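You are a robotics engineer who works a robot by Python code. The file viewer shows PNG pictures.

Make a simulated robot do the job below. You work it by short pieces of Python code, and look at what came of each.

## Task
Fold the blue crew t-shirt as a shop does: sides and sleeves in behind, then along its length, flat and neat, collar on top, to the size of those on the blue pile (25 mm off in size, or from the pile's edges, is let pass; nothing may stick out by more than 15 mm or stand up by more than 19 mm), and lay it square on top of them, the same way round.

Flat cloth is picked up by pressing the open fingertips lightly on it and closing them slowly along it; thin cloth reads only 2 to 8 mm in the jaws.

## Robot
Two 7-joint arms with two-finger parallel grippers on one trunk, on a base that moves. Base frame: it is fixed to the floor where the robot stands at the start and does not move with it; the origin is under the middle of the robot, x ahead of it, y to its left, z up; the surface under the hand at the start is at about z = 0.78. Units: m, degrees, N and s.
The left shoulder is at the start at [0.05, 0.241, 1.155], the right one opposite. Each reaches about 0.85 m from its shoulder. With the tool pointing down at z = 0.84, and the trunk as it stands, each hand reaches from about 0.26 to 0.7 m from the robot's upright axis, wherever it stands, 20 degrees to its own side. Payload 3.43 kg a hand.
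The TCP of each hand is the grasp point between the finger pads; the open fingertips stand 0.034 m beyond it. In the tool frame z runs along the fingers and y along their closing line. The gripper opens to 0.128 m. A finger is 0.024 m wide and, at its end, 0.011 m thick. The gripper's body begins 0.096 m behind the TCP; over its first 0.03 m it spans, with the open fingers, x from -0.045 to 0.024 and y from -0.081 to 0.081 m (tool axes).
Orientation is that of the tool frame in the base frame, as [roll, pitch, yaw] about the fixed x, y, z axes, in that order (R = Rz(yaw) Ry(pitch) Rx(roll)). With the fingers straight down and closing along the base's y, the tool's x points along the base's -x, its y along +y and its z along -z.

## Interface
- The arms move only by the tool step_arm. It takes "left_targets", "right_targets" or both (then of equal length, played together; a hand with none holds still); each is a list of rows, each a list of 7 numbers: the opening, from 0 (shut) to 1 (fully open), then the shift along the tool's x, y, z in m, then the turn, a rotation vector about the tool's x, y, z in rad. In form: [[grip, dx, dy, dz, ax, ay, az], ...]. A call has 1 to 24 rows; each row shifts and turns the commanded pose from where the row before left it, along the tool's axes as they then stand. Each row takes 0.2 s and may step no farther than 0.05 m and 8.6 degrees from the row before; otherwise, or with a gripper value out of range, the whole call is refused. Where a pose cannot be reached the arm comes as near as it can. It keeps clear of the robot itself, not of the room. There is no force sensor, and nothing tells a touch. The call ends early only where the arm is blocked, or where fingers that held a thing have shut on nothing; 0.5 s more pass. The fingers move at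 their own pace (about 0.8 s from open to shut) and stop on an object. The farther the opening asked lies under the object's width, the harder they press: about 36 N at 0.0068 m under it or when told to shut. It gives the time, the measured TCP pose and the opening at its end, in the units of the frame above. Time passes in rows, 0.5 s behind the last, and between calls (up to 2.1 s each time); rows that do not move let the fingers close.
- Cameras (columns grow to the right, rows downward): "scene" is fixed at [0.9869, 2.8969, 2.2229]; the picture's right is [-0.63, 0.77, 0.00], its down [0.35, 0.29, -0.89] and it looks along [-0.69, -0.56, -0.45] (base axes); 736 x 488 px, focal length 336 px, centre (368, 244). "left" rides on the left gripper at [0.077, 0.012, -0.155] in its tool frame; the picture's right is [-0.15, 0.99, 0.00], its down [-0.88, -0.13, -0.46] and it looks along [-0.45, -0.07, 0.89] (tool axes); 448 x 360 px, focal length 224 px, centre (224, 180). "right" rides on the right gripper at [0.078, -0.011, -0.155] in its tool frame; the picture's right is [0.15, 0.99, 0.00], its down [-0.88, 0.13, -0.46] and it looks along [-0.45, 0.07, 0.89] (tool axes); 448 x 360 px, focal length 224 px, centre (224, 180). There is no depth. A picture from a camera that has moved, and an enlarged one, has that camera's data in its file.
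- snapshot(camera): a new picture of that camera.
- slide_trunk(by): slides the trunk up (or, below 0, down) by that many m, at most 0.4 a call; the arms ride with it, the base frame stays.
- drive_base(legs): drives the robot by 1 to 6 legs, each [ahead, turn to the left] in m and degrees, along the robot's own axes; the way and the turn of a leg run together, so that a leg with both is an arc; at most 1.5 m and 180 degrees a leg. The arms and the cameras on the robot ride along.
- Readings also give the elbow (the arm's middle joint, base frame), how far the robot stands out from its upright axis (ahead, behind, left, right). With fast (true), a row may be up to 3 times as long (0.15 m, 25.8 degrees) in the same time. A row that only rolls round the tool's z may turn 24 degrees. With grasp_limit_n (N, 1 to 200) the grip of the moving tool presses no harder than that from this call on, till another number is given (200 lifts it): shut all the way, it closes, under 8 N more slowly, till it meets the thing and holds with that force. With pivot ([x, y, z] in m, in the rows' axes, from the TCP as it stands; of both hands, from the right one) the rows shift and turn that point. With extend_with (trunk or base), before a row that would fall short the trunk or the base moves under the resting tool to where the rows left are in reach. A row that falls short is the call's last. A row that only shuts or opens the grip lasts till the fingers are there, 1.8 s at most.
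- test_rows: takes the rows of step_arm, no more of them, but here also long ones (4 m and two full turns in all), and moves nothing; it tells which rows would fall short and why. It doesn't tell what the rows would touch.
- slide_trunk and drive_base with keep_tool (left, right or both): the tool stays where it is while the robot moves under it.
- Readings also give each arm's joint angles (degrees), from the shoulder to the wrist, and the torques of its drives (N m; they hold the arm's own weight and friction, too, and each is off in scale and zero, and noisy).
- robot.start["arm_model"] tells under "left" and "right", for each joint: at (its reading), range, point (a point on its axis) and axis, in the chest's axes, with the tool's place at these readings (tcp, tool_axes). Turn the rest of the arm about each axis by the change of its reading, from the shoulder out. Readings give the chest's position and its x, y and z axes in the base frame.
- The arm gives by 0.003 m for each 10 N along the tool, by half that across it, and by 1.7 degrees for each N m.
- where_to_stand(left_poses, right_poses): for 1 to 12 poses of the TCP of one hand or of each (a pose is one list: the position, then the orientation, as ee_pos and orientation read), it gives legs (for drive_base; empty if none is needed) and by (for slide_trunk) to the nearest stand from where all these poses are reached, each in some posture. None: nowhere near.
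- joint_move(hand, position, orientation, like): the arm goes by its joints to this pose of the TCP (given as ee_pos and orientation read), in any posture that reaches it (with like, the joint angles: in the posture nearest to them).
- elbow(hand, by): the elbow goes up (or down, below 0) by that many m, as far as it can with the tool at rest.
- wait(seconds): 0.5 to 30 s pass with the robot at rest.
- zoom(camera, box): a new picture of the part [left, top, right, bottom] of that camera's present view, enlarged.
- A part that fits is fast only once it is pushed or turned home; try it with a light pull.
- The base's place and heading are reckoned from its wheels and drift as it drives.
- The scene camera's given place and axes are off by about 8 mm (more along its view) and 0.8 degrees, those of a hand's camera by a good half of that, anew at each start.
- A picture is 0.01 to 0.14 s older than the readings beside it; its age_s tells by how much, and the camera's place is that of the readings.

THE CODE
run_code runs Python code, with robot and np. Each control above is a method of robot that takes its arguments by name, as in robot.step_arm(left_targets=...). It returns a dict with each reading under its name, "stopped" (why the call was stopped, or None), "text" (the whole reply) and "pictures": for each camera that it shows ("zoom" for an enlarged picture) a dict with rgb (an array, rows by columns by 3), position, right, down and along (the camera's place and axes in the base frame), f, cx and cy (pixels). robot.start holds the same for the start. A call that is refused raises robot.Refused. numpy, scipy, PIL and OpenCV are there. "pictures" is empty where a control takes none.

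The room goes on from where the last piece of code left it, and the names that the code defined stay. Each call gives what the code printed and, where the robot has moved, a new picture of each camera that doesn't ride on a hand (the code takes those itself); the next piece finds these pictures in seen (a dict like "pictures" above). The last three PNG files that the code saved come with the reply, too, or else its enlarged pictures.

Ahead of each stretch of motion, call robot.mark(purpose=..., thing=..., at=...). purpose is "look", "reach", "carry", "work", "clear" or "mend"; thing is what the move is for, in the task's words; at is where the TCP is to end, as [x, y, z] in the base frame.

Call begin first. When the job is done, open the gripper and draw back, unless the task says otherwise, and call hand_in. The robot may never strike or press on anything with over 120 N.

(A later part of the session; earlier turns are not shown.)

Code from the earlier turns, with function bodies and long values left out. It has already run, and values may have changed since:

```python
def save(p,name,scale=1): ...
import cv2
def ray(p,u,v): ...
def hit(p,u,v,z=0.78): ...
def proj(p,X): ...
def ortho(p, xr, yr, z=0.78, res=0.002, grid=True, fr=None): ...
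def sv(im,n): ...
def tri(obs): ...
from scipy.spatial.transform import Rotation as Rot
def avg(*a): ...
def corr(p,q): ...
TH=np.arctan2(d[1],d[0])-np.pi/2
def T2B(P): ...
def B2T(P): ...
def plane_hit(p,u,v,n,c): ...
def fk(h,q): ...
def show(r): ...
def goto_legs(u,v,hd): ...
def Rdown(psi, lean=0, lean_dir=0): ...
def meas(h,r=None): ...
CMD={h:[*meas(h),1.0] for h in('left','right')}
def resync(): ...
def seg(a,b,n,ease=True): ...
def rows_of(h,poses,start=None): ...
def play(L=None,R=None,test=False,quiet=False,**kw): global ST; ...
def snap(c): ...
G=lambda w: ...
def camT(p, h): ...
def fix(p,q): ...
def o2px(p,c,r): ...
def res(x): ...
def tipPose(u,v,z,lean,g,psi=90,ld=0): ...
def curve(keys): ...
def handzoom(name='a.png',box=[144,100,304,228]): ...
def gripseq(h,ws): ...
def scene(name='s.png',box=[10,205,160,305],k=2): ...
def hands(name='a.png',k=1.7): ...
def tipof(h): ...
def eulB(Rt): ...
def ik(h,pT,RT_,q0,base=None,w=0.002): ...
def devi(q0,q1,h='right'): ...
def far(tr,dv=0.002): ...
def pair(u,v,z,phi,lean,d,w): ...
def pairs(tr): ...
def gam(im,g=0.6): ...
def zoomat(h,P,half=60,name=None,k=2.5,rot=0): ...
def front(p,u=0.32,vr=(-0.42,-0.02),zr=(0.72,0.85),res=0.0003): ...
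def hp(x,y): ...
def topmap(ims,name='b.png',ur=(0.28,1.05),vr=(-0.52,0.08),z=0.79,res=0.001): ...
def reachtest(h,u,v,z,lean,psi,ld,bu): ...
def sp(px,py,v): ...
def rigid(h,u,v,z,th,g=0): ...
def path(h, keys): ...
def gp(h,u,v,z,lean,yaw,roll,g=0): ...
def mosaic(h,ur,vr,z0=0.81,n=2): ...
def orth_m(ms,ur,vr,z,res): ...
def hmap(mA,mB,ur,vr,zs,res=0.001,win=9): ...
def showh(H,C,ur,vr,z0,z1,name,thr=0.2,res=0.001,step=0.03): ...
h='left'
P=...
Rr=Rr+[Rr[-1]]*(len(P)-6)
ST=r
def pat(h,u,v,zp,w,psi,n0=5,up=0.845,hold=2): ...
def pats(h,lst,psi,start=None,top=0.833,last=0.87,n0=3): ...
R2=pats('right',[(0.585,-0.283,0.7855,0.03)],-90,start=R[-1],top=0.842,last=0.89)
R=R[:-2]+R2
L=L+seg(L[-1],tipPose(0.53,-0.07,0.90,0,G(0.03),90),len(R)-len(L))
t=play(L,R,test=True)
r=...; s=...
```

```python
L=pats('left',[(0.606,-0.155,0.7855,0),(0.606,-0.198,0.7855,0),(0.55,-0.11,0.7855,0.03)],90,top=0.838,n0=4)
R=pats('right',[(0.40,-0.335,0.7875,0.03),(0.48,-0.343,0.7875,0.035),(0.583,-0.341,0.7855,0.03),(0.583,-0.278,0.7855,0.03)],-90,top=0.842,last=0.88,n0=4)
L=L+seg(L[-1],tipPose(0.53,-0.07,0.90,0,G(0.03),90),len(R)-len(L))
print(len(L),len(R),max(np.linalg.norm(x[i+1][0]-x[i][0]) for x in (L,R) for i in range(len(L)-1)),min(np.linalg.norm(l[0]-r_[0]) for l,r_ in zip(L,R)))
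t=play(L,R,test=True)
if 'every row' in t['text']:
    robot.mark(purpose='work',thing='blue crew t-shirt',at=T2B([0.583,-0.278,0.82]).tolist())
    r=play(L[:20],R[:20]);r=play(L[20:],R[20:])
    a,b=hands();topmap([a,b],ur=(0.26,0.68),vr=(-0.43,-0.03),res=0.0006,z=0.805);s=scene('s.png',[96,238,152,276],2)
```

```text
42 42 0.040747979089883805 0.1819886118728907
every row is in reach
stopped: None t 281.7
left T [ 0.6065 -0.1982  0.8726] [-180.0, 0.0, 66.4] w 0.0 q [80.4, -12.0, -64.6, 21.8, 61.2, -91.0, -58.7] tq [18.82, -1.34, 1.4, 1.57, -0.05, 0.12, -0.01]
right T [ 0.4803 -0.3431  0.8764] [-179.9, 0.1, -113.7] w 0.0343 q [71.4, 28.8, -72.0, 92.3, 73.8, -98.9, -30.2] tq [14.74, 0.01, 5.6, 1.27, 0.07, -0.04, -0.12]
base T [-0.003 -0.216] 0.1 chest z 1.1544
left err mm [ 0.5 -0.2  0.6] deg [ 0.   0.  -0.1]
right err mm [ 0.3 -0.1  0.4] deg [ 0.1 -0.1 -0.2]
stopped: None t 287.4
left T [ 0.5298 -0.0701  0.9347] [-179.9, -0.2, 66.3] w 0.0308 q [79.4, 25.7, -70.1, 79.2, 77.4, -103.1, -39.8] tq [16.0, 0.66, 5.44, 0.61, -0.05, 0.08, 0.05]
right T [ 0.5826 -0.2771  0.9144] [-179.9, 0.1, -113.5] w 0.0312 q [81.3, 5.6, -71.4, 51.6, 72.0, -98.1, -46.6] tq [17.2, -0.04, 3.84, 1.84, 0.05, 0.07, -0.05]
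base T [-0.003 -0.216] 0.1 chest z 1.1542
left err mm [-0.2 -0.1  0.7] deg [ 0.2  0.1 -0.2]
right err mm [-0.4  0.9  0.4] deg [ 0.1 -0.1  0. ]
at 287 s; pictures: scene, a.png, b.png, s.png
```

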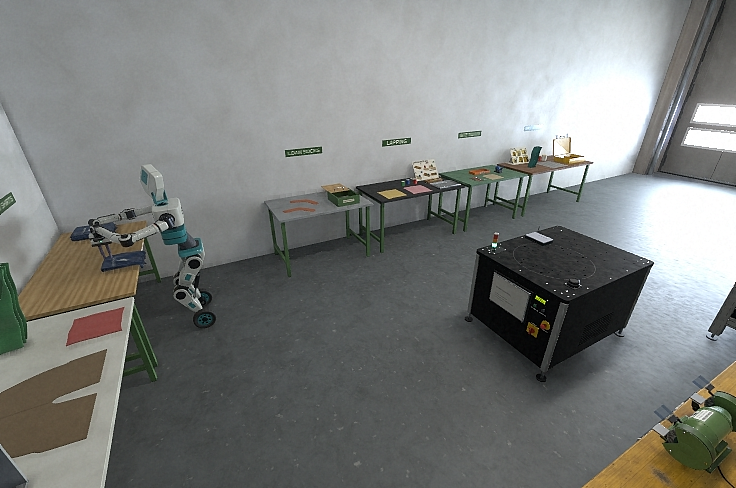

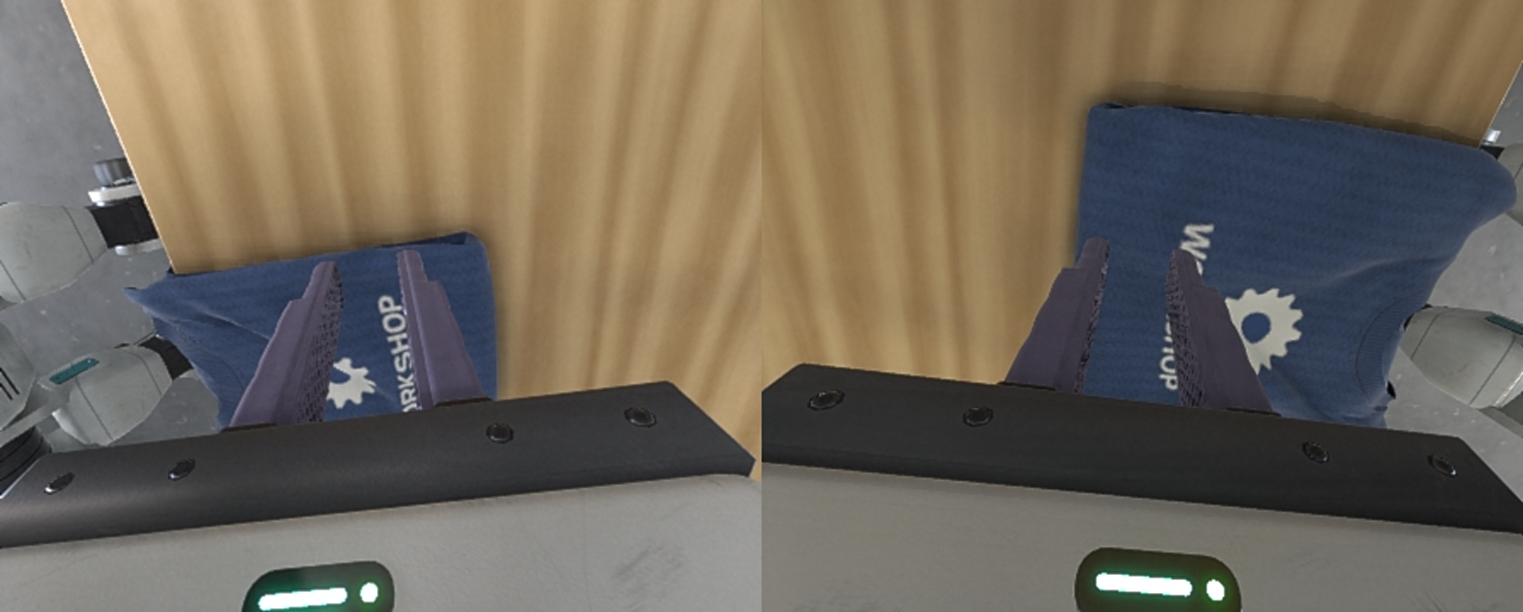

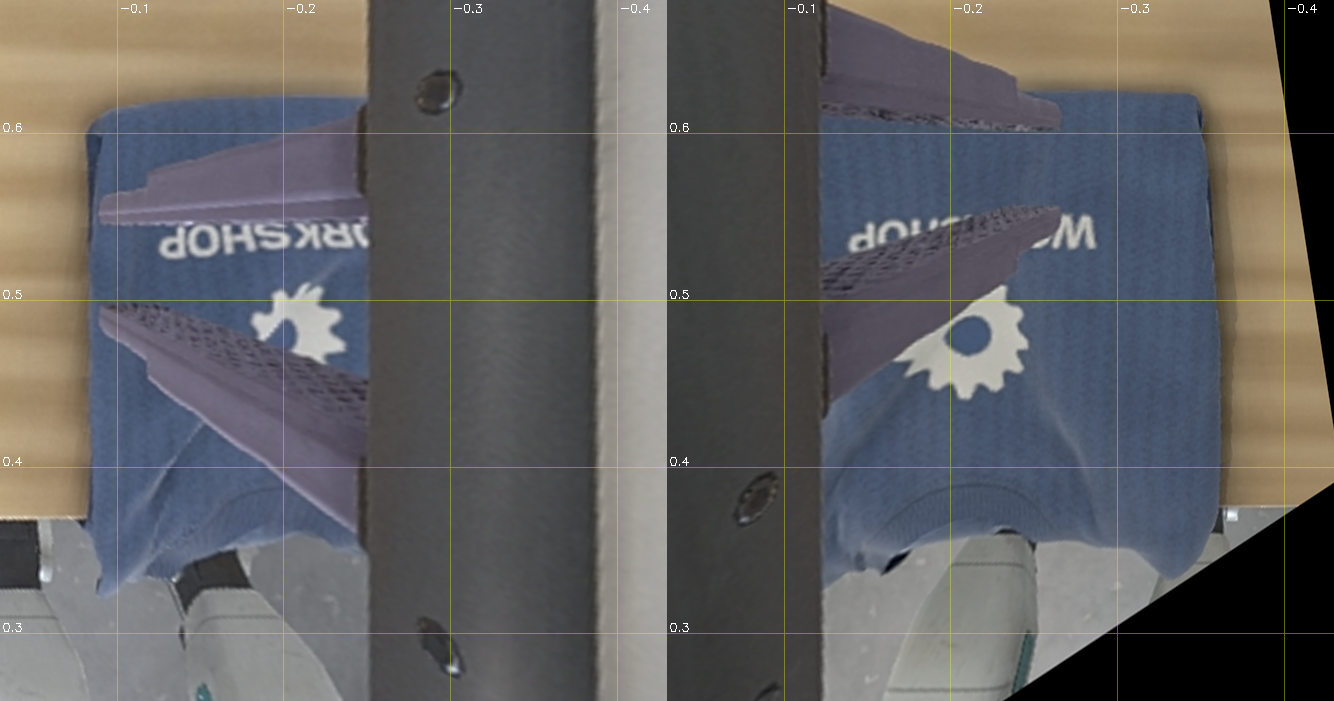

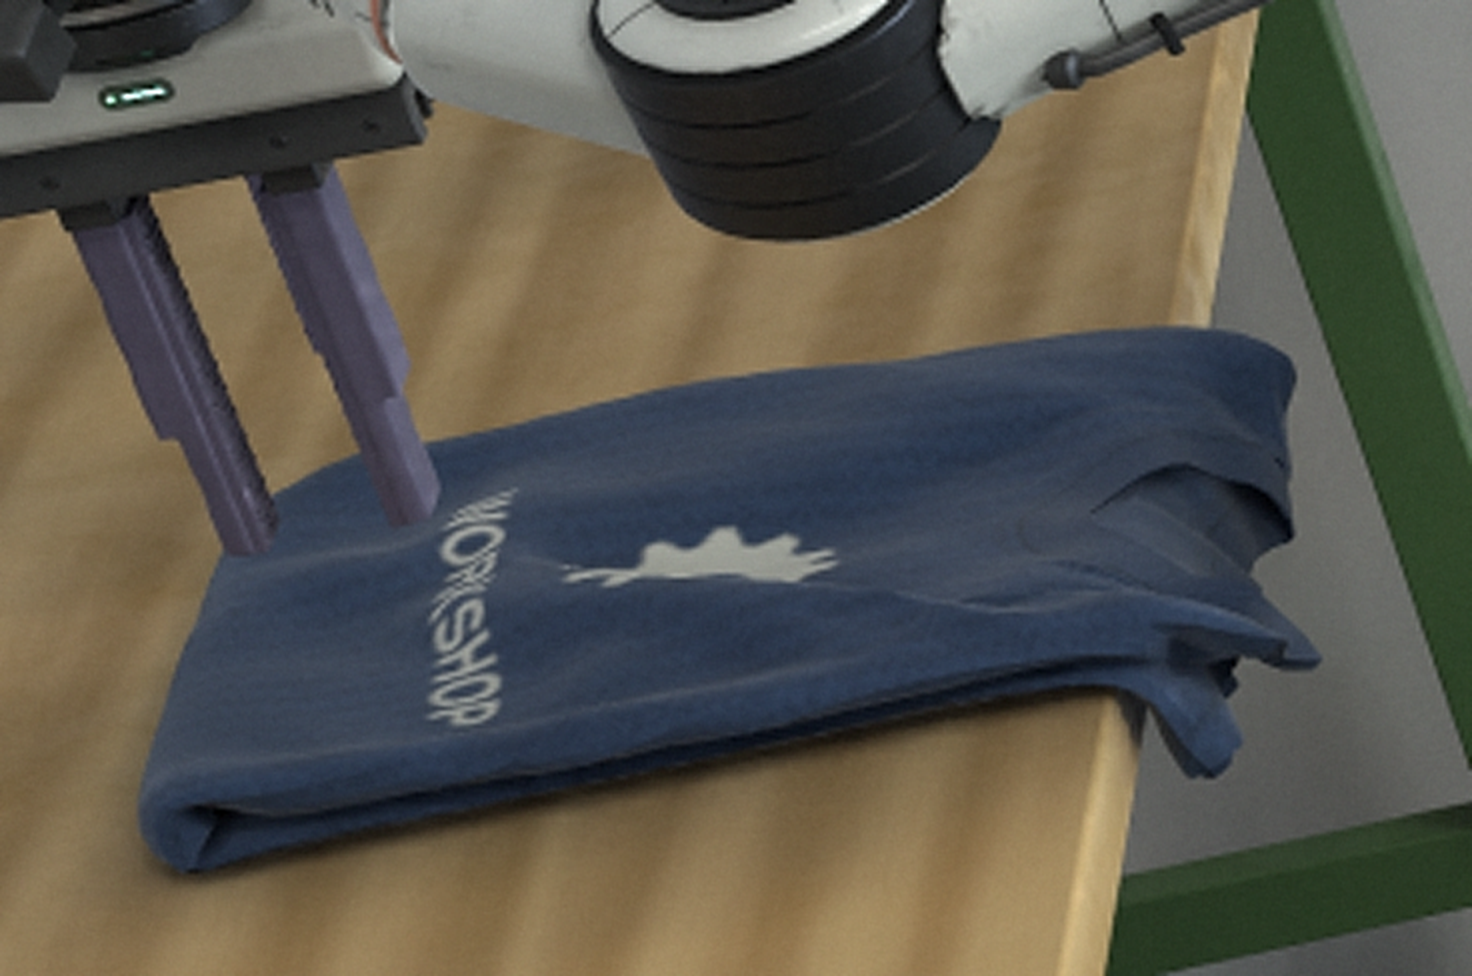

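```python
print('right edge z',[sp(x,y,-0.35) for x,y in [(330,465),(500,428),(700,380),(900,362),(1100,330)]],'fold corner',sp(175,795,-0.095))
def armgeo(h,q):
    p,Rr,pts=fk(h,np.array(q,float));return pts,p
def swivel(h,q):
    pts,p=armgeo(h,q);S=pts[1];E=pts[3];W=pts[5];n=(W-S)/np.linalg.norm(W-S)
    d=np.array([0,0,-1.]);d=d-n*(d@n);d/=np.linalg.norm(d);o=np.cross(n,d)*(1 if h=='left' else -1)
    e=E-S;return np.degrees(np.arctan2(e@o,e@d)),np.round(S,3),np.round(E,3),np.round(W,3)
for q in ([24.8,40.1,-74.5,93.1,-84.5,-46.6,45.9],[64.5,28.7,-70.6,76.8,-21.4,-30.3,30.4],[29.8,40.8,-70.8,96.8,-74.3,-40.9,50.1],[78.9,15.1,-90.6,44.5,17.4,-15.8,20.9],[63.9,50.3,-87.9,132.7,-8.4,-68.1,35.7],[81.3,5.6,-71.4,51.6,72.0,-98.1,-46.6]):
    print(swivel('right',q))
print([np.round(x,3) for x in armgeo('right',[64.5,28.7,-70.6,76.8,-21.4,-30.3,30.4])[0]])
Ry=lambda th:Rot.from_rotvec(np.array([0,-1,0])*np.radians(th)).as_matrix()
def evalstand(bu,bv,hd,yl,yr,sw=65,verbose=False):
    c,s_=np.cos(np.radians(hd)),np.sin(np.radians(hd));B=np.array([[c,-s_,0],[s_,c,0],[0,0,1]]);res=[]
    for (u,z,lean) in ((0.94,1.125,80),(0.86,1.04,78),(0.76,0.94,78),(0.675,0.853,79),(0.58,0.87,79)):
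        row=[]
        for h,v,yw,sg in (('left',-0.962,yl,1),('right',-1.158,yr,-1)):
            Rr=Ry(lean-90)@gp(h,0,0,0,90,yw,0)[1];W=np.array([u,v,z])-0.27*Rr[:,2]
            S=np.array([bu,bv,1.155])+B@np.array([0.05,sg*0.241,0]);d=np.linalg.norm(W-S);n=(W-S)/d
            dn=np.array([0,0,-1.]);dn=dn-n*(dn@n);dn/=np.linalg.norm(dn);o=np.cross(n,dn)*sg
            rad=np.sqrt(max(0.305**2-(d/2)**2,0));E=(S+W)/2+rad*(dn*np.cos(np.radians(sw))+o*np.sin(np.radians(sw)))
            Wb=B.T@(W-np.array([bu,bv,0]));bend=np.degrees(np.arccos(Rr[:,2]@(W-E)/np.linalg.norm(W-E)))
            row+=[d,Wb[0],Wb[1],bend]+([E[1]] if h=='right' else [])
        res.append(row)
    return np.array(res)
np.set_printoptions(linewidth=150,suppress=True)
for st in [(0.14,-0.75,-15,20,-15),(0.12,-0.72,-18,20,-20),(0.08,-0.74,-12,20,-15),(0.14,-0.70,-20,25,-20)]:
    print(st);print(np.round(evalstand(*st),3))
```

```text
right edge z [array([ 0.5848, -0.35  ,  0.8102]), array([ 0.5352, -0.35  ,  0.8118]), array([ 0.4756, -0.35  ,  0.8154]), array([ 0.4182, -0.35  ,  0.8079]), array([ 0.3583, -0.35  ,  0.8055])] fold corner [ 0.5941 -0.095   0.8145]
(np.float64(72.1323554768874), array([ 0.05 , -0.241,  0.   ]), array([ 0.16 , -0.426, -0.224]), array([ 0.312, -0.207, -0.363]))
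(np.float64(71.16007302282307), array([ 0.05 , -0.241,  0.   ]), array([ 0.307, -0.373, -0.115]), array([ 0.535, -0.178, -0.118]))
(np.float64(70.52186208642524), array([ 0.05 , -0.241,  0.   ]), array([ 0.178, -0.429, -0.211]), array([ 0.35 , -0.204, -0.313]))
(np.float64(89.21908492580563), array([ 0.05 , -0.241,  0.   ]), array([ 0.349, -0.303, -0.059]), array([ 0.615, -0.173, -0.113]))
(np.float64(82.35435569736552), array([ 0.05 , -0.241,  0.   ]), array([ 0.242, -0.467, -0.093]), array([ 0.299, -0.172, -0.112]))
(np.float64(70.30197296489753), array([ 0.05 , -0.241,  0.   ]), array([ 0.358, -0.252, -0.041]), array([ 0.588, -0.062, -0.004]))
[array([ 0.05 , -0.177,  0.   ]), array([ 0.05 , -0.241,  0.   ]), array([ 0.124, -0.286, -0.035]), array([ 0.307, -0.373, -0.115]), array([ 0.388, -0.32 , -0.121]), array([ 0.535, -0.178, -0.118]), array([ 0.588, -0.165, -0.118])]
(0.14, -0.75, -15, 20, -15)
[[ 0.556  0.562  0.027 44.752  0.565  0.612 -0.186 32.965 -1.145]
 [ 0.5    0.487  0.007 57.522  0.492  0.537 -0.206 42.175 -1.201]
 [ 0.458  0.39  -0.019 69.158  0.422  0.44  -0.232 44.091 -1.227]
 [ 0.459  0.307 -0.042 78.214  0.398  0.357 -0.254 41.296 -1.223]
 [ 0.422  0.215 -0.066 96.149  0.321  0.265 -0.279 40.87  -1.221]]
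(0.12, -0.72, -18, 20, -20)
[[ 0.577  0.588  0.034 40.426  0.606  0.649 -0.153 21.609 -1.048]
 [ 0.522  0.514  0.01  54.947  0.532  0.575 -0.177 39.592 -1.146]
 [ 0.481  0.419 -0.021 67.125  0.46   0.479 -0.208 44.399 -1.184]
 [ 0.48   0.337 -0.048 75.993  0.43   0.398 -0.234 43.433 -1.187]
 [ 0.443  0.247 -0.077 93.362  0.35   0.307 -0.264 45.284 -1.196]]
(0.08, -0.74, -12, 20, -15)
[[ 0.622  0.624  0.    17.964  0.613  0.662 -0.215 12.427 -1.037]
 [ 0.563  0.547 -0.016 41.804  0.539  0.586 -0.231 34.001 -1.163]
 [ 0.513  0.449 -0.037 55.981  0.467  0.488 -0.252 38.911 -1.204]
 [ 0.501  0.365 -0.055 65.297  0.436  0.404 -0.27  38.038 -1.207]
 [ 0.453  0.272 -0.075 82.991  0.355  0.311 -0.29  40.309 -1.218]]
(0.14, -0.7, -20, 25, -20)
[[ 0.559  0.576  0.052 41.118  0.598  0.642 -0.155 24.214 -1.057]
 [ 0.505  0.502  0.025 53.804  0.525  0.568 -0.182 38.574 -1.139]
 [ 0.467  0.408 -0.009 65.43   0.455  0.474 -0.216 42.056 -1.172]
 [ 0.469  0.328 -0.038 74.428  0.427  0.394 -0.246 39.942 -1.17 ]
 [ 0.435  0.238 -0.071 91.861  0.349  0.304 -0.278 40.119 -1.17 ]]
at 287 s; pictures: none, as the robot has not moved
```

```python
def curbase():
    b=ST['robot x, y, heading'];p=B2T(np.r_[b[:2],0]);return p[0],p[1],b[2]-np.degrees(TH)
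def virt(pose,st):
    bu,bv,bh=curbase();M=Rot.from_euler('z',bh-st[2],degrees=True).as_matrix()
    return [np.array([bu,bv,0])+M@(pose[0]-np.array([st[0],st[1],0])),M@pose[1],pose[2]]
YL,YR=15,-15
def fp(h,u,v,z,lean,g=0,yaw=None):
    yw=(YL if h=='left' else YR) if yaw is None else yaw
    Rr=Ry(lean-90)@gp(h,0,0,0,90,yw,0)[1];return [np.array([u,v,z])-0.034*Rr[:,2],Rr,g]
st0=(-0.265,-0.217,0)
for st in [(0.14,-0.72,-18),(0.12,-0.74,-16),(0.11,-0.75,-18)]:
    P={}
    for h,v,v2 in (('left',-0.135,-0.972),('right',-0.33,-1.167)):
        P[h]=[virt(fp(h,*k),st0) for k in [(0.27,v,0.86,50),(0.26,v,0.79,90),(0.355,v,0.79,90),(0.34,v,0.79,90),(0.32,v,0.95,80),(0.30,v,1.15,70)]]+[virt(fp(h,u,v2,z,l),st) for u,z,l in ((0.85,1.16,78),(0.94,1.125,80),(0.86,1.04,78),(0.76,0.94,78),(0.675,0.853,79),(0.63,0.86,79),(0.585,0.865,79))]
    print(st);t=play(P['left'],P['right'],test=True);print(np.round(evalstand(*st,YL,YR),3))
```

```text
(0.14, -0.72, -18)
every row is in reach
[[  0.571   0.57    0.004  49.864   0.583   0.63   -0.182  25.88   -1.105]
 [  0.52    0.495  -0.02   63.997   0.511   0.556  -0.206  36.427  -1.171]
 [  0.483   0.4    -0.051  76.101   0.441   0.461  -0.237  38.283  -1.199]
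 [  0.487   0.319  -0.077  84.47    0.415   0.379  -0.264  35.058  -1.193]
 [  0.456   0.228  -0.107 101.134   0.339   0.289  -0.293  34.066  -1.187]]
(0.12, -0.74, -16)
every row is in reach
[[ 0.582  0.583  0.009 44.143  0.591  0.637 -0.179 25.092 -1.105]
 [ 0.527  0.508 -0.013 59.466  0.517  0.562 -0.201 37.532 -1.179]
 [ 0.486  0.412 -0.04  71.904  0.446  0.466 -0.229 40.719 -1.212]
 [ 0.484  0.329 -0.064 80.603  0.418  0.383 -0.252 38.726 -1.211]
 [ 0.447  0.238 -0.09  97.837  0.34   0.292 -0.278 39.494 -1.214]]
(0.11, -0.75, -18)
every row is in reach
[[ 0.575  0.589  0.042 45.083  0.608  0.65  -0.144 17.262 -1.066]
 [ 0.519  0.515  0.018 59.656  0.534  0.575 -0.169 35.799 -1.172]
 [ 0.476  0.419 -0.013 71.885  0.461  0.48  -0.2   40.569 -1.212]
 [ 0.475  0.338 -0.04  80.704  0.43   0.398 -0.226 39.743 -1.216]
 [ 0.436  0.247 -0.069 98.25   0.349  0.308 -0.255 42.143 -1.227]]
at 287 s; pictures: scene
```

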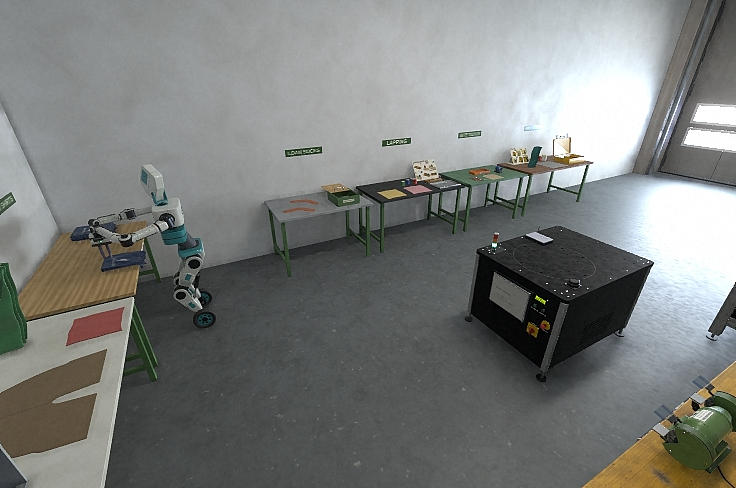

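```python
robot.mark(purpose='reach',thing='blue crew t-shirt',at=T2B([0.23,-0.105,0.775]).tolist())
r=robot.drive_base(legs=[[-0.262,0]]);ST=r;resync();show(r)
P={}
for h,v in (('left',-0.115),('right',-0.31)):
    P[h]=path(h,[(0,CMD[h]),(6,fp(h,0.262,v,0.87,40,G(0.075))),(11,fp(h,0.252,v,0.815,74,G(0.11))),(15,fp(h,0.262,v,0.778,90,G(0.12)))])
t=play(P['left'],P['right'],test=True)
if 'every row' in t['text']:
    r=play(P['left'],P['right'])
    a,b=hands();s=scene('s.png',[118,240,160,274],2)
    sv(np.vstack([front(a,0.335,vr=(-0.42,-0.02),zr=(0.70,0.85)),front(b,0.335,vr=(-0.42,-0.02),zr=(0.70,0.85))]),'b.png')
```

```text
stopped: None t 289.6
left T [ 0.2639 -0.0692  0.9344] [179.9, 0.0, 66.4] w 0.0308 q [79.2, 25.9, -70.0, 79.6, 77.4, -102.8, -39.7] tq [16.75, -0.11, 5.27, 0.48, -0.08, 0.09, 0.06]
right T [ 0.3168 -0.2765  0.9145] [-179.9, 0.1, -113.5] w 0.0312 q [81.3, 5.6, -71.4, 51.6, 72.0, -98.1, -46.6] tq [17.47, -0.52, 3.75, 1.82, 0.05, 0.1, -0.15]
base T [-0.267 -0.217] 0.0 chest z 1.1543
every row is in reach
stopped: None t 293.7
left T [ 0.2299 -0.1061  0.7778] [90.2, -0.1, 51.5] w 0.1199 q [25.0, 36.8, -82.2, 94.5, -74.8, -56.3, 30.2] tq [8.43, 1.53, 3.22, 3.77, -0.87, -0.43, -0.01]
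right T [ 0.23   -0.3018  0.7786] [-90.0, -0.3, -128.4] w 0.1203 q [51.4, 8.4, -119.6, 81.6, -28.3, -107.8, 35.1] tq [11.27, -1.22, 3.14, 2.14, -0.71, -0.53, -0.19]
base T [-0.268 -0.217] 0.0 chest z 1.1551
left err mm [ 0.7  0.1 -0.2] deg [0.1 0.2 0. ]
right err mm [ 0.8 -0.6  0.6] deg [-0.3  0.1  0.1]
at 294 s; pictures: scene, a.png, s.png, b.png
```

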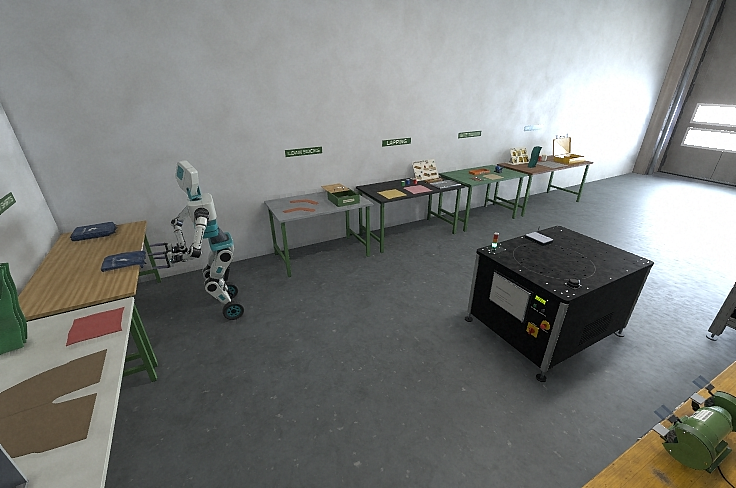

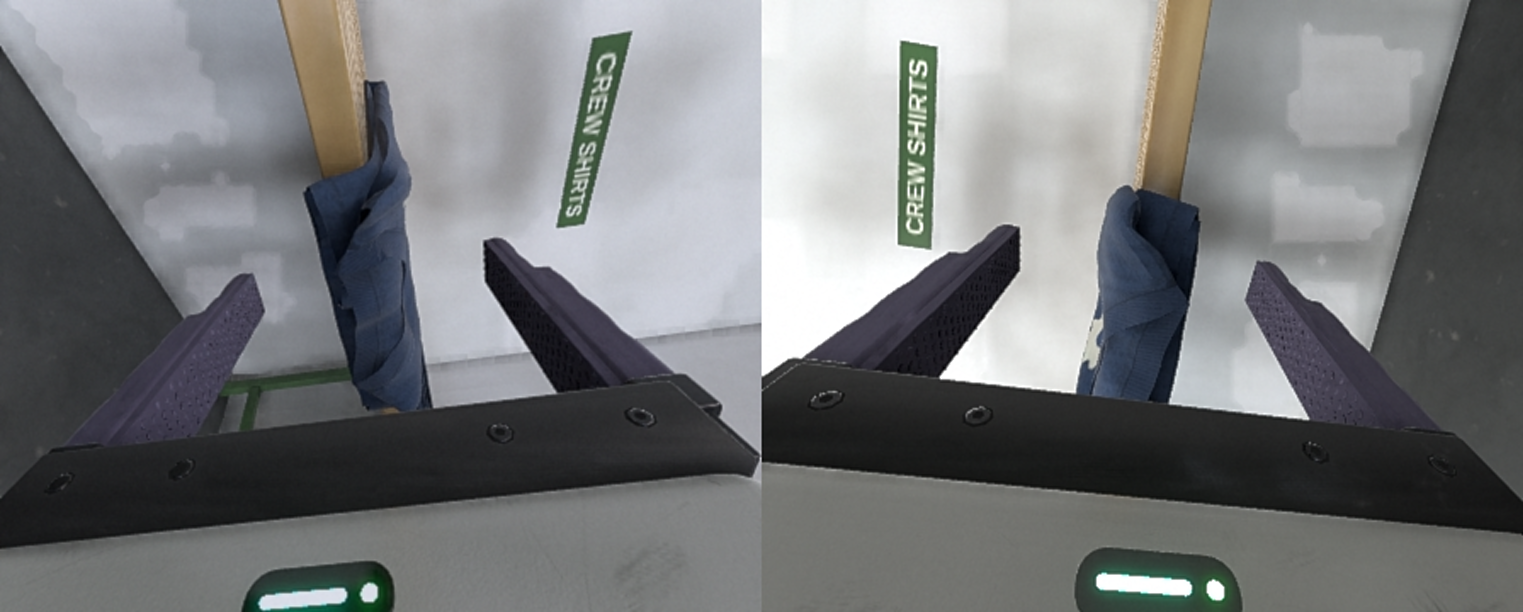

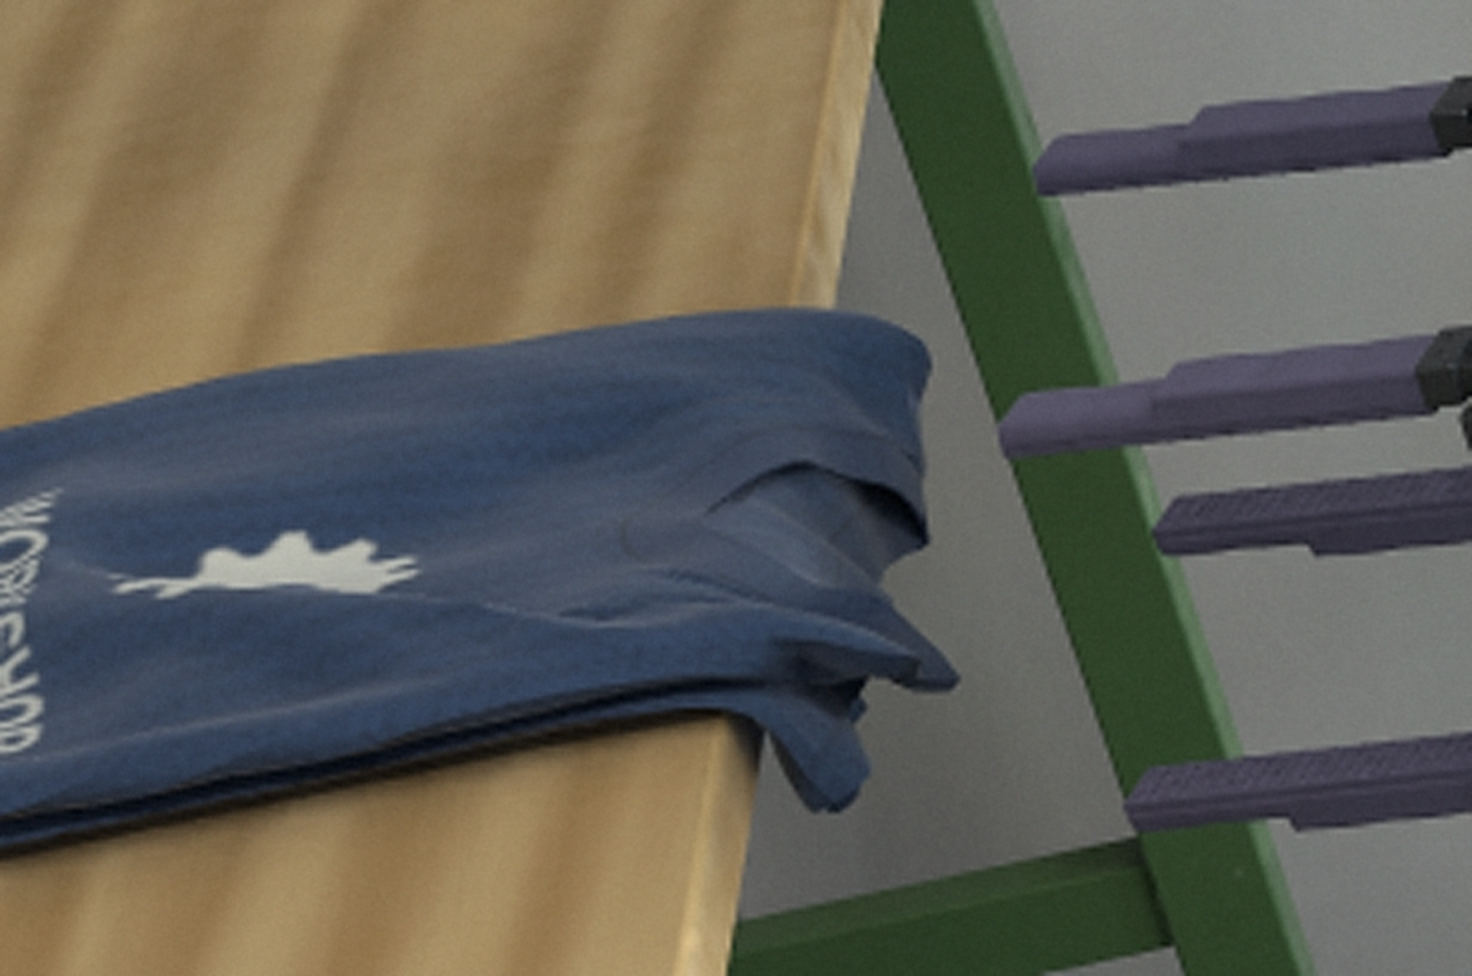

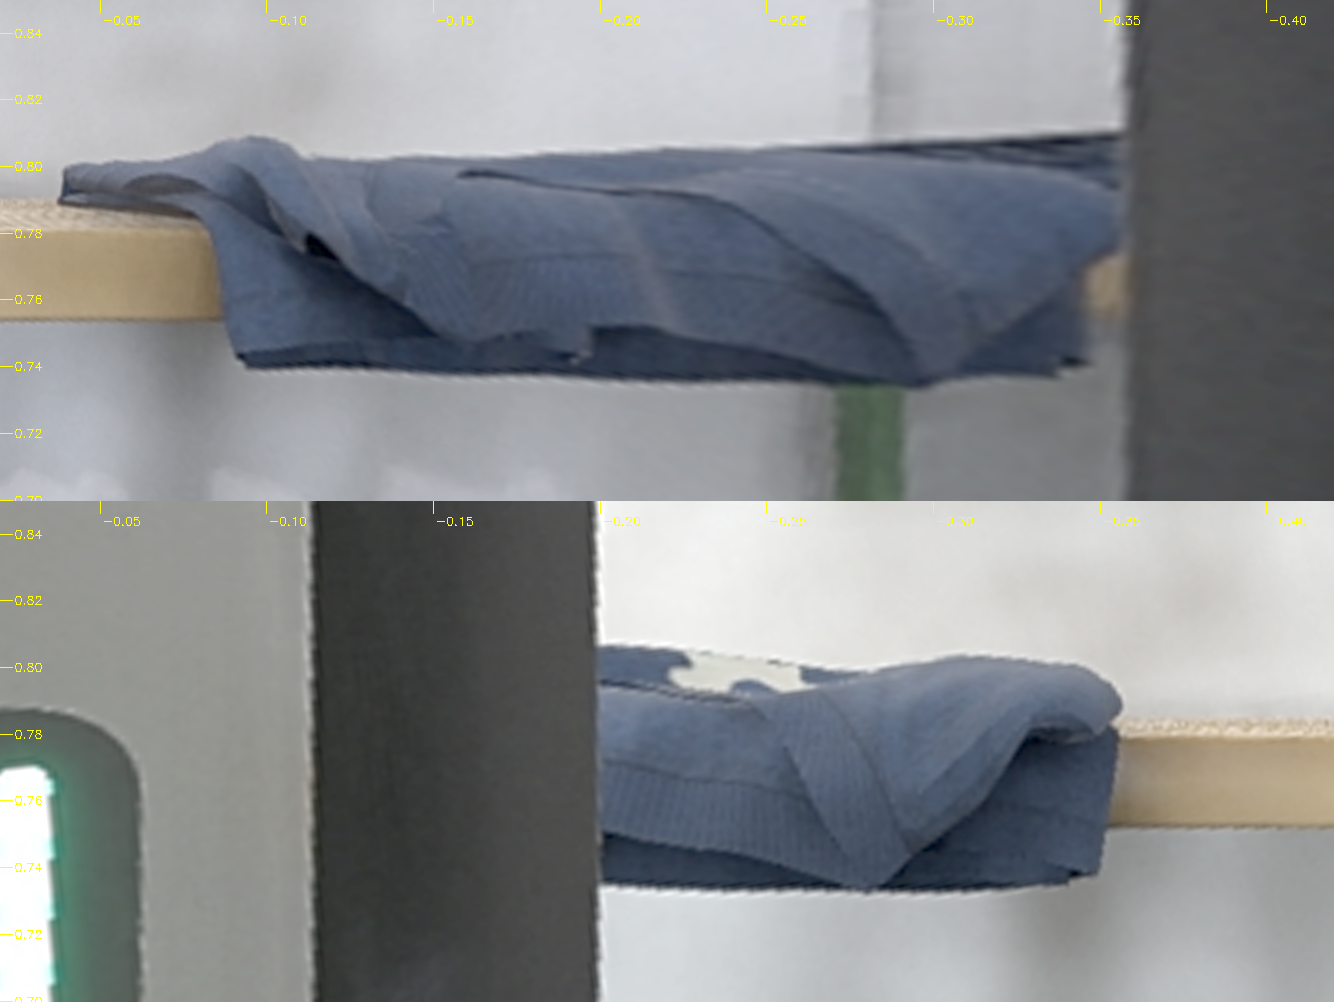

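```python
print('scene: finger tip',sp(1128,806,-0.103),'(true 0.265,0.718)  table edge',sp(728,714,-0.085))
keys=[(0,0.262,0,0.718,0.12),(5,0.355,1,0.718,0.12),(7,0.366,1,0.727,0.12),(9,0.362,1,0.737,0.12),(11,0.350,1,0.743,0.12),(13,0.340,1,0.749,0.12),(16,0.337,1,0.764,0.10),(20,0.340,1,0.783,0.06)]
tr=curve(keys);P={}
for h,v0,v in (('left',-0.115,-0.135),('right',-0.31,-0.326)):
    P[h]=[fp(h,k[0],v0+(v-v0)*k[1],k[2]+k[3]/2,90,G(k[3])) for k in tr]
t=play(P['left'],P['right'],test=True)
if 'every row' in t['text']:
    robot.mark(purpose='reach',thing='blue crew t-shirt',at=T2B(P['left'][-1][0]).tolist())
    r=play(P['left'],P['right'])
    a,b=hands();s=scene('s.png',[118,240,160,274],2)
    sv(np.vstack([front(a,0.32,vr=(-0.42,-0.02),zr=(0.72,0.85)),front(b,0.32,vr=(-0.42,-0.02),zr=(0.72,0.85))]),'b.png')
```

```text
scene: finger tip [ 0.2557 -0.103   0.7225] (true 0.265,0.718)  table edge [ 0.3421 -0.085   0.7883]
every row is in reach
stopped: None t 298.7
left T [ 0.308  -0.1265  0.8127] [90.1, 0.0, 51.4] w 0.0598 q [33.1, 31.3, -77.9, 88.5, -66.5, -48.4, 26.1] tq [11.32, 0.77, 4.06, 3.35, -0.87, -0.38, 0.03]
right T [ 0.3076 -0.3181  0.8135] [-90.1, 0.0, -128.4] w 0.0605 q [56.3, 12.3, -112.1, 78.9, -27.8, -96.3, 31.5] tq [12.55, -1.45, 4.08, 1.72, -0.86, -0.51, -0.16]
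base T [-0.268 -0.217] 0.0 chest z 1.1549
left err mm [ 0.9 -0.3 -0.3] deg [ 0.   0.1 -0.1]
right err mm [ 0.4 -0.9  0.5] deg [0.  0.1 0.1]
at 299 s; pictures: scene, a.png, s.png, b.png
```

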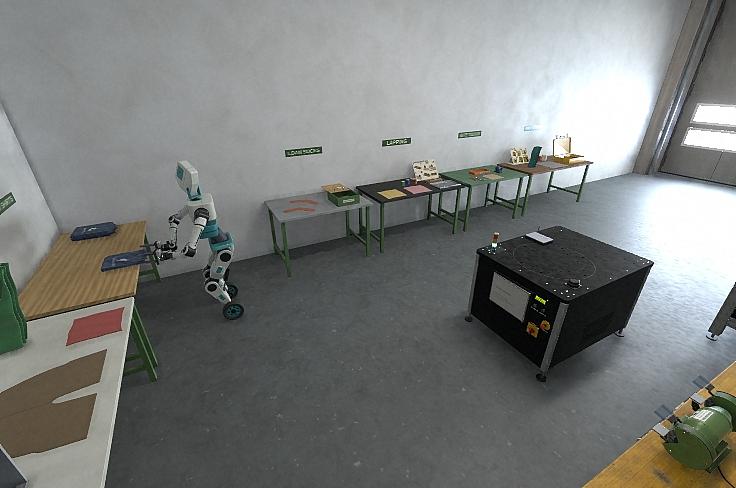

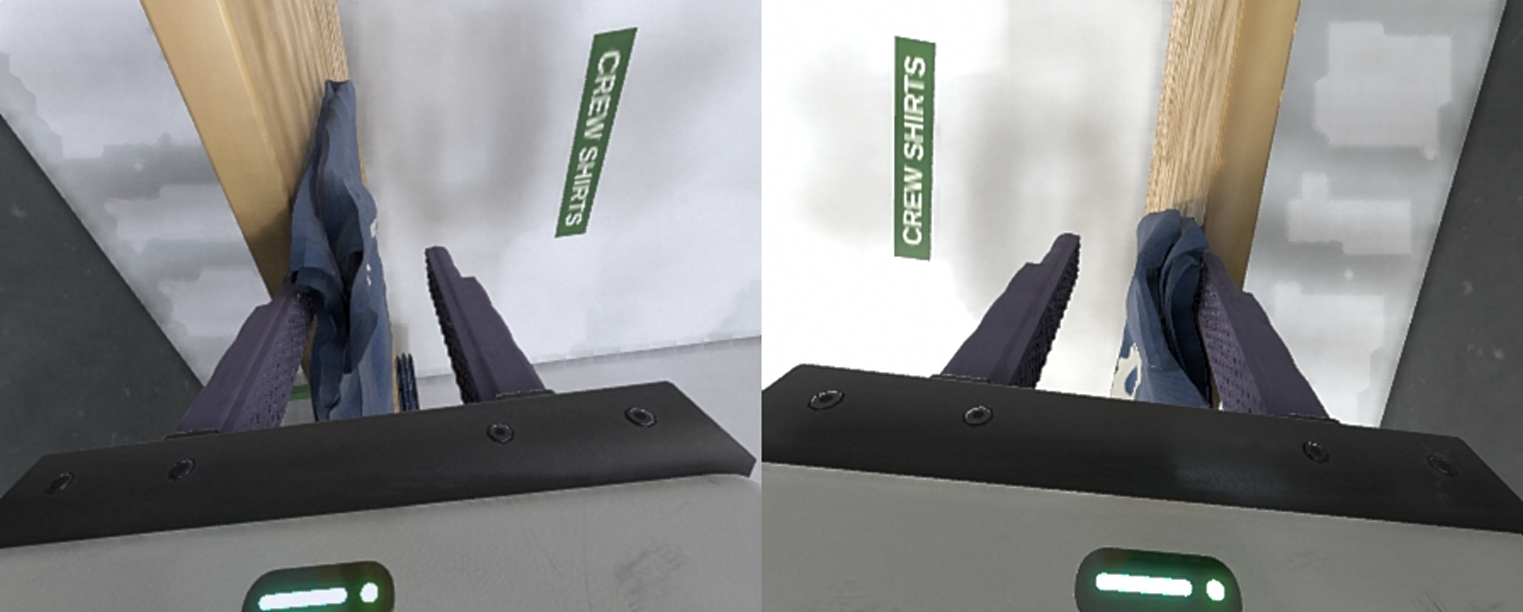

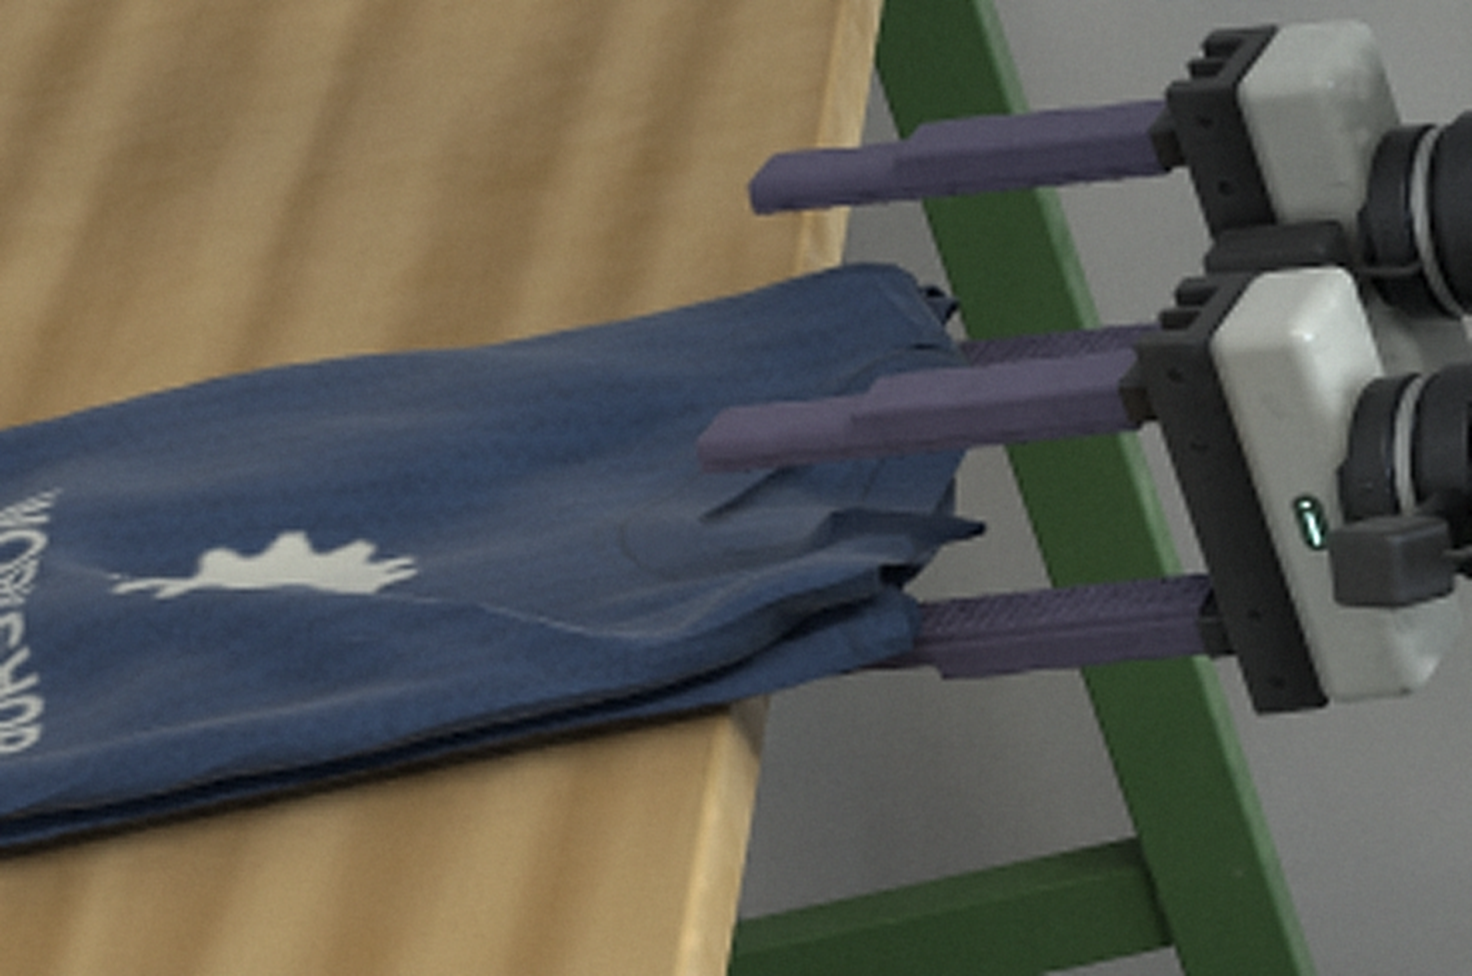

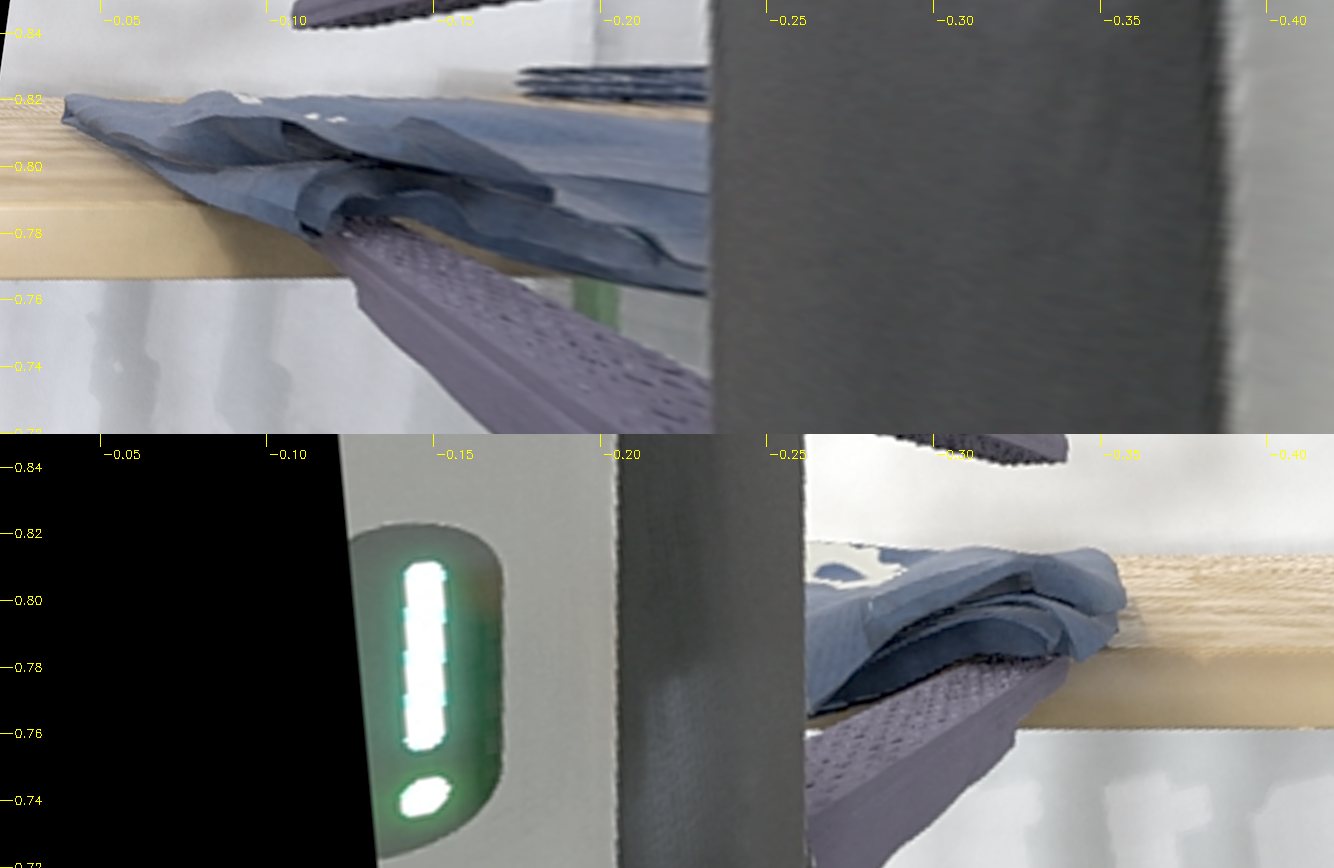

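```python
z1=zoomat('left',[0.315,-0.13,0.79],half=45)
z2=zoomat('right',[0.315,-0.32,0.79],half=45)
sv(cv2.resize(gam(np.hstack([np.rot90(z1['rgb'],1),np.rot90(z2['rgb'],-1)]),0.5),None,fx=2,fy=2,interpolation=cv2.INTER_CUBIC),'a.png')
```

```text
at 299 s; pictures: a.png
```

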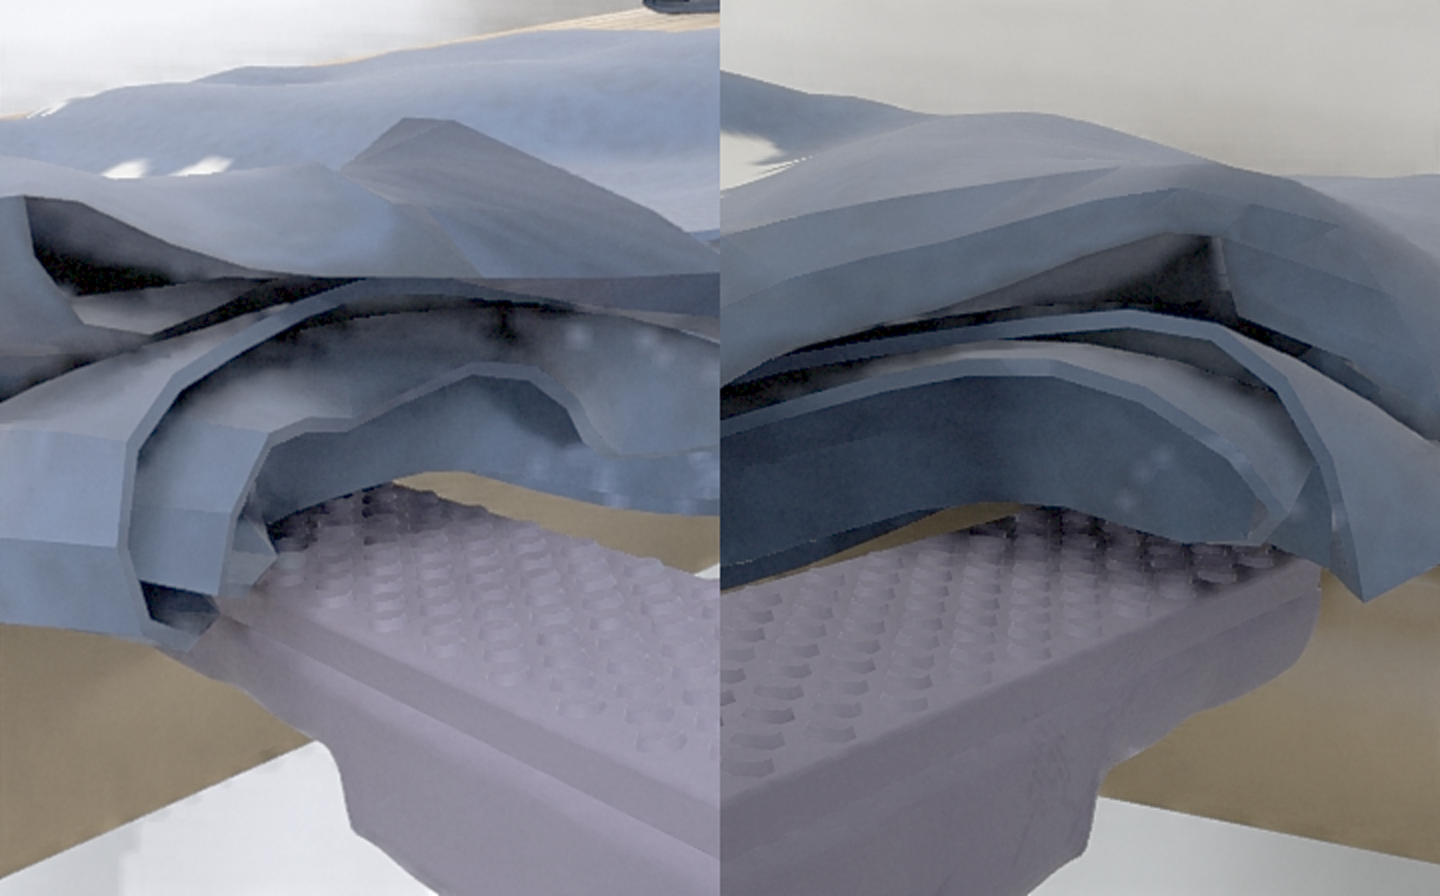

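```python
def Lpx(x,y): # from rot90(+1), scale 2
    x/=2;y/=2;return 448-y,x
def Rpx(x,y):
    x=(x-720)/2;y/=2;return y,360-x
for p in [(275,528),(395,483),(265,575),(215,600)]: print('L',p,np.round(B2T(hit(z1,*Lpx(*p),z=0.783)),3))
for p in [(1315,560),(1260,545),(1200,542),(1100,515),(1040,505)]: print('R',p,np.round(B2T(hit(z2,*Rpx(*p),z=0.783)),3))
```

```text
L (275, 528) [ 0.325 -0.127  0.783]
L (395, 483) [ 0.326 -0.142  0.783]
L (265, 575) [ 0.314 -0.117  0.783]
L (215, 600) [ 0.313 -0.111  0.783]
R (1315, 560) [ 0.324 -0.339  0.783]
R (1260, 545) [ 0.326 -0.335  0.783]
R (1200, 542) [ 0.323 -0.33   0.783]
R (1100, 515) [ 0.327 -0.321  0.783]
R (1040, 505) [ 0.327 -0.315  0.783]
at 299 s; pictures: none, as the robot has not moved
```

```python
tr=curve([(0,0.340,0.783,0.06),(3,0.341,0.796,0.052),(6,0.351,0.798,0.042),(11,0.351,0.798,0.008)])
P={}
for h,v in (('left',-0.135),('right',-0.326)):
    P[h]=[fp(h,k[0],v,k[1]+k[2]/2,90,G(k[2])) for k in tr]
    P[h]+=[[P[h][-1][0],P[h][-1][1],0]]*3
robot.mark(purpose='reach',thing='blue crew t-shirt',at=T2B(P['left'][-1][0]).tolist())
r=play(P['left'],P['right'])
a,b=hands();s=scene('s.png',[96,238,160,280],2)
z1=zoomat('left',[0.325,-0.13,0.80],half=55)
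z2=zoomat('right',[0.325,-0.32,0.80],half=55)
sv(cv2.resize(gam(np.hstack([np.rot90(z1['rgb'],1),np.rot90(z2['rgb'],-1)]),0.5),None,fx=2,fy=2,interpolation=cv2.INTER_CUBIC),'b.png')
```

```text
stopped: None t 306.9
left T [ 0.3187 -0.1269  0.8024] [90.0, 0.0, 51.4] w 0.0081 q [33.3, 29.4, -77.6, 84.0, -69.0, -47.1, 29.3] tq [11.19, 0.91, 4.01, 3.33, -0.75, -0.46, 0.05]
right T [ 0.3188 -0.318   0.8027] [-90.0, -0.1, -128.5] w 0.0081 q [55.2, 10.9, -111.5, 74.1, -28.3, -93.5, 32.7] tq [12.69, -1.08, 4.02, 1.9, -0.87, -0.47, -0.14]
base T [-0.268 -0.217] 0.0 chest z 1.1549
left err mm [ 0.5 -0.7  0.4] deg [-0.  -0.  -0.1]
right err mm [ 0.6 -0.8  0.7] deg [-0.1  0.   0. ]
at 307 s; pictures: scene, a.png, s.png, b.png
```

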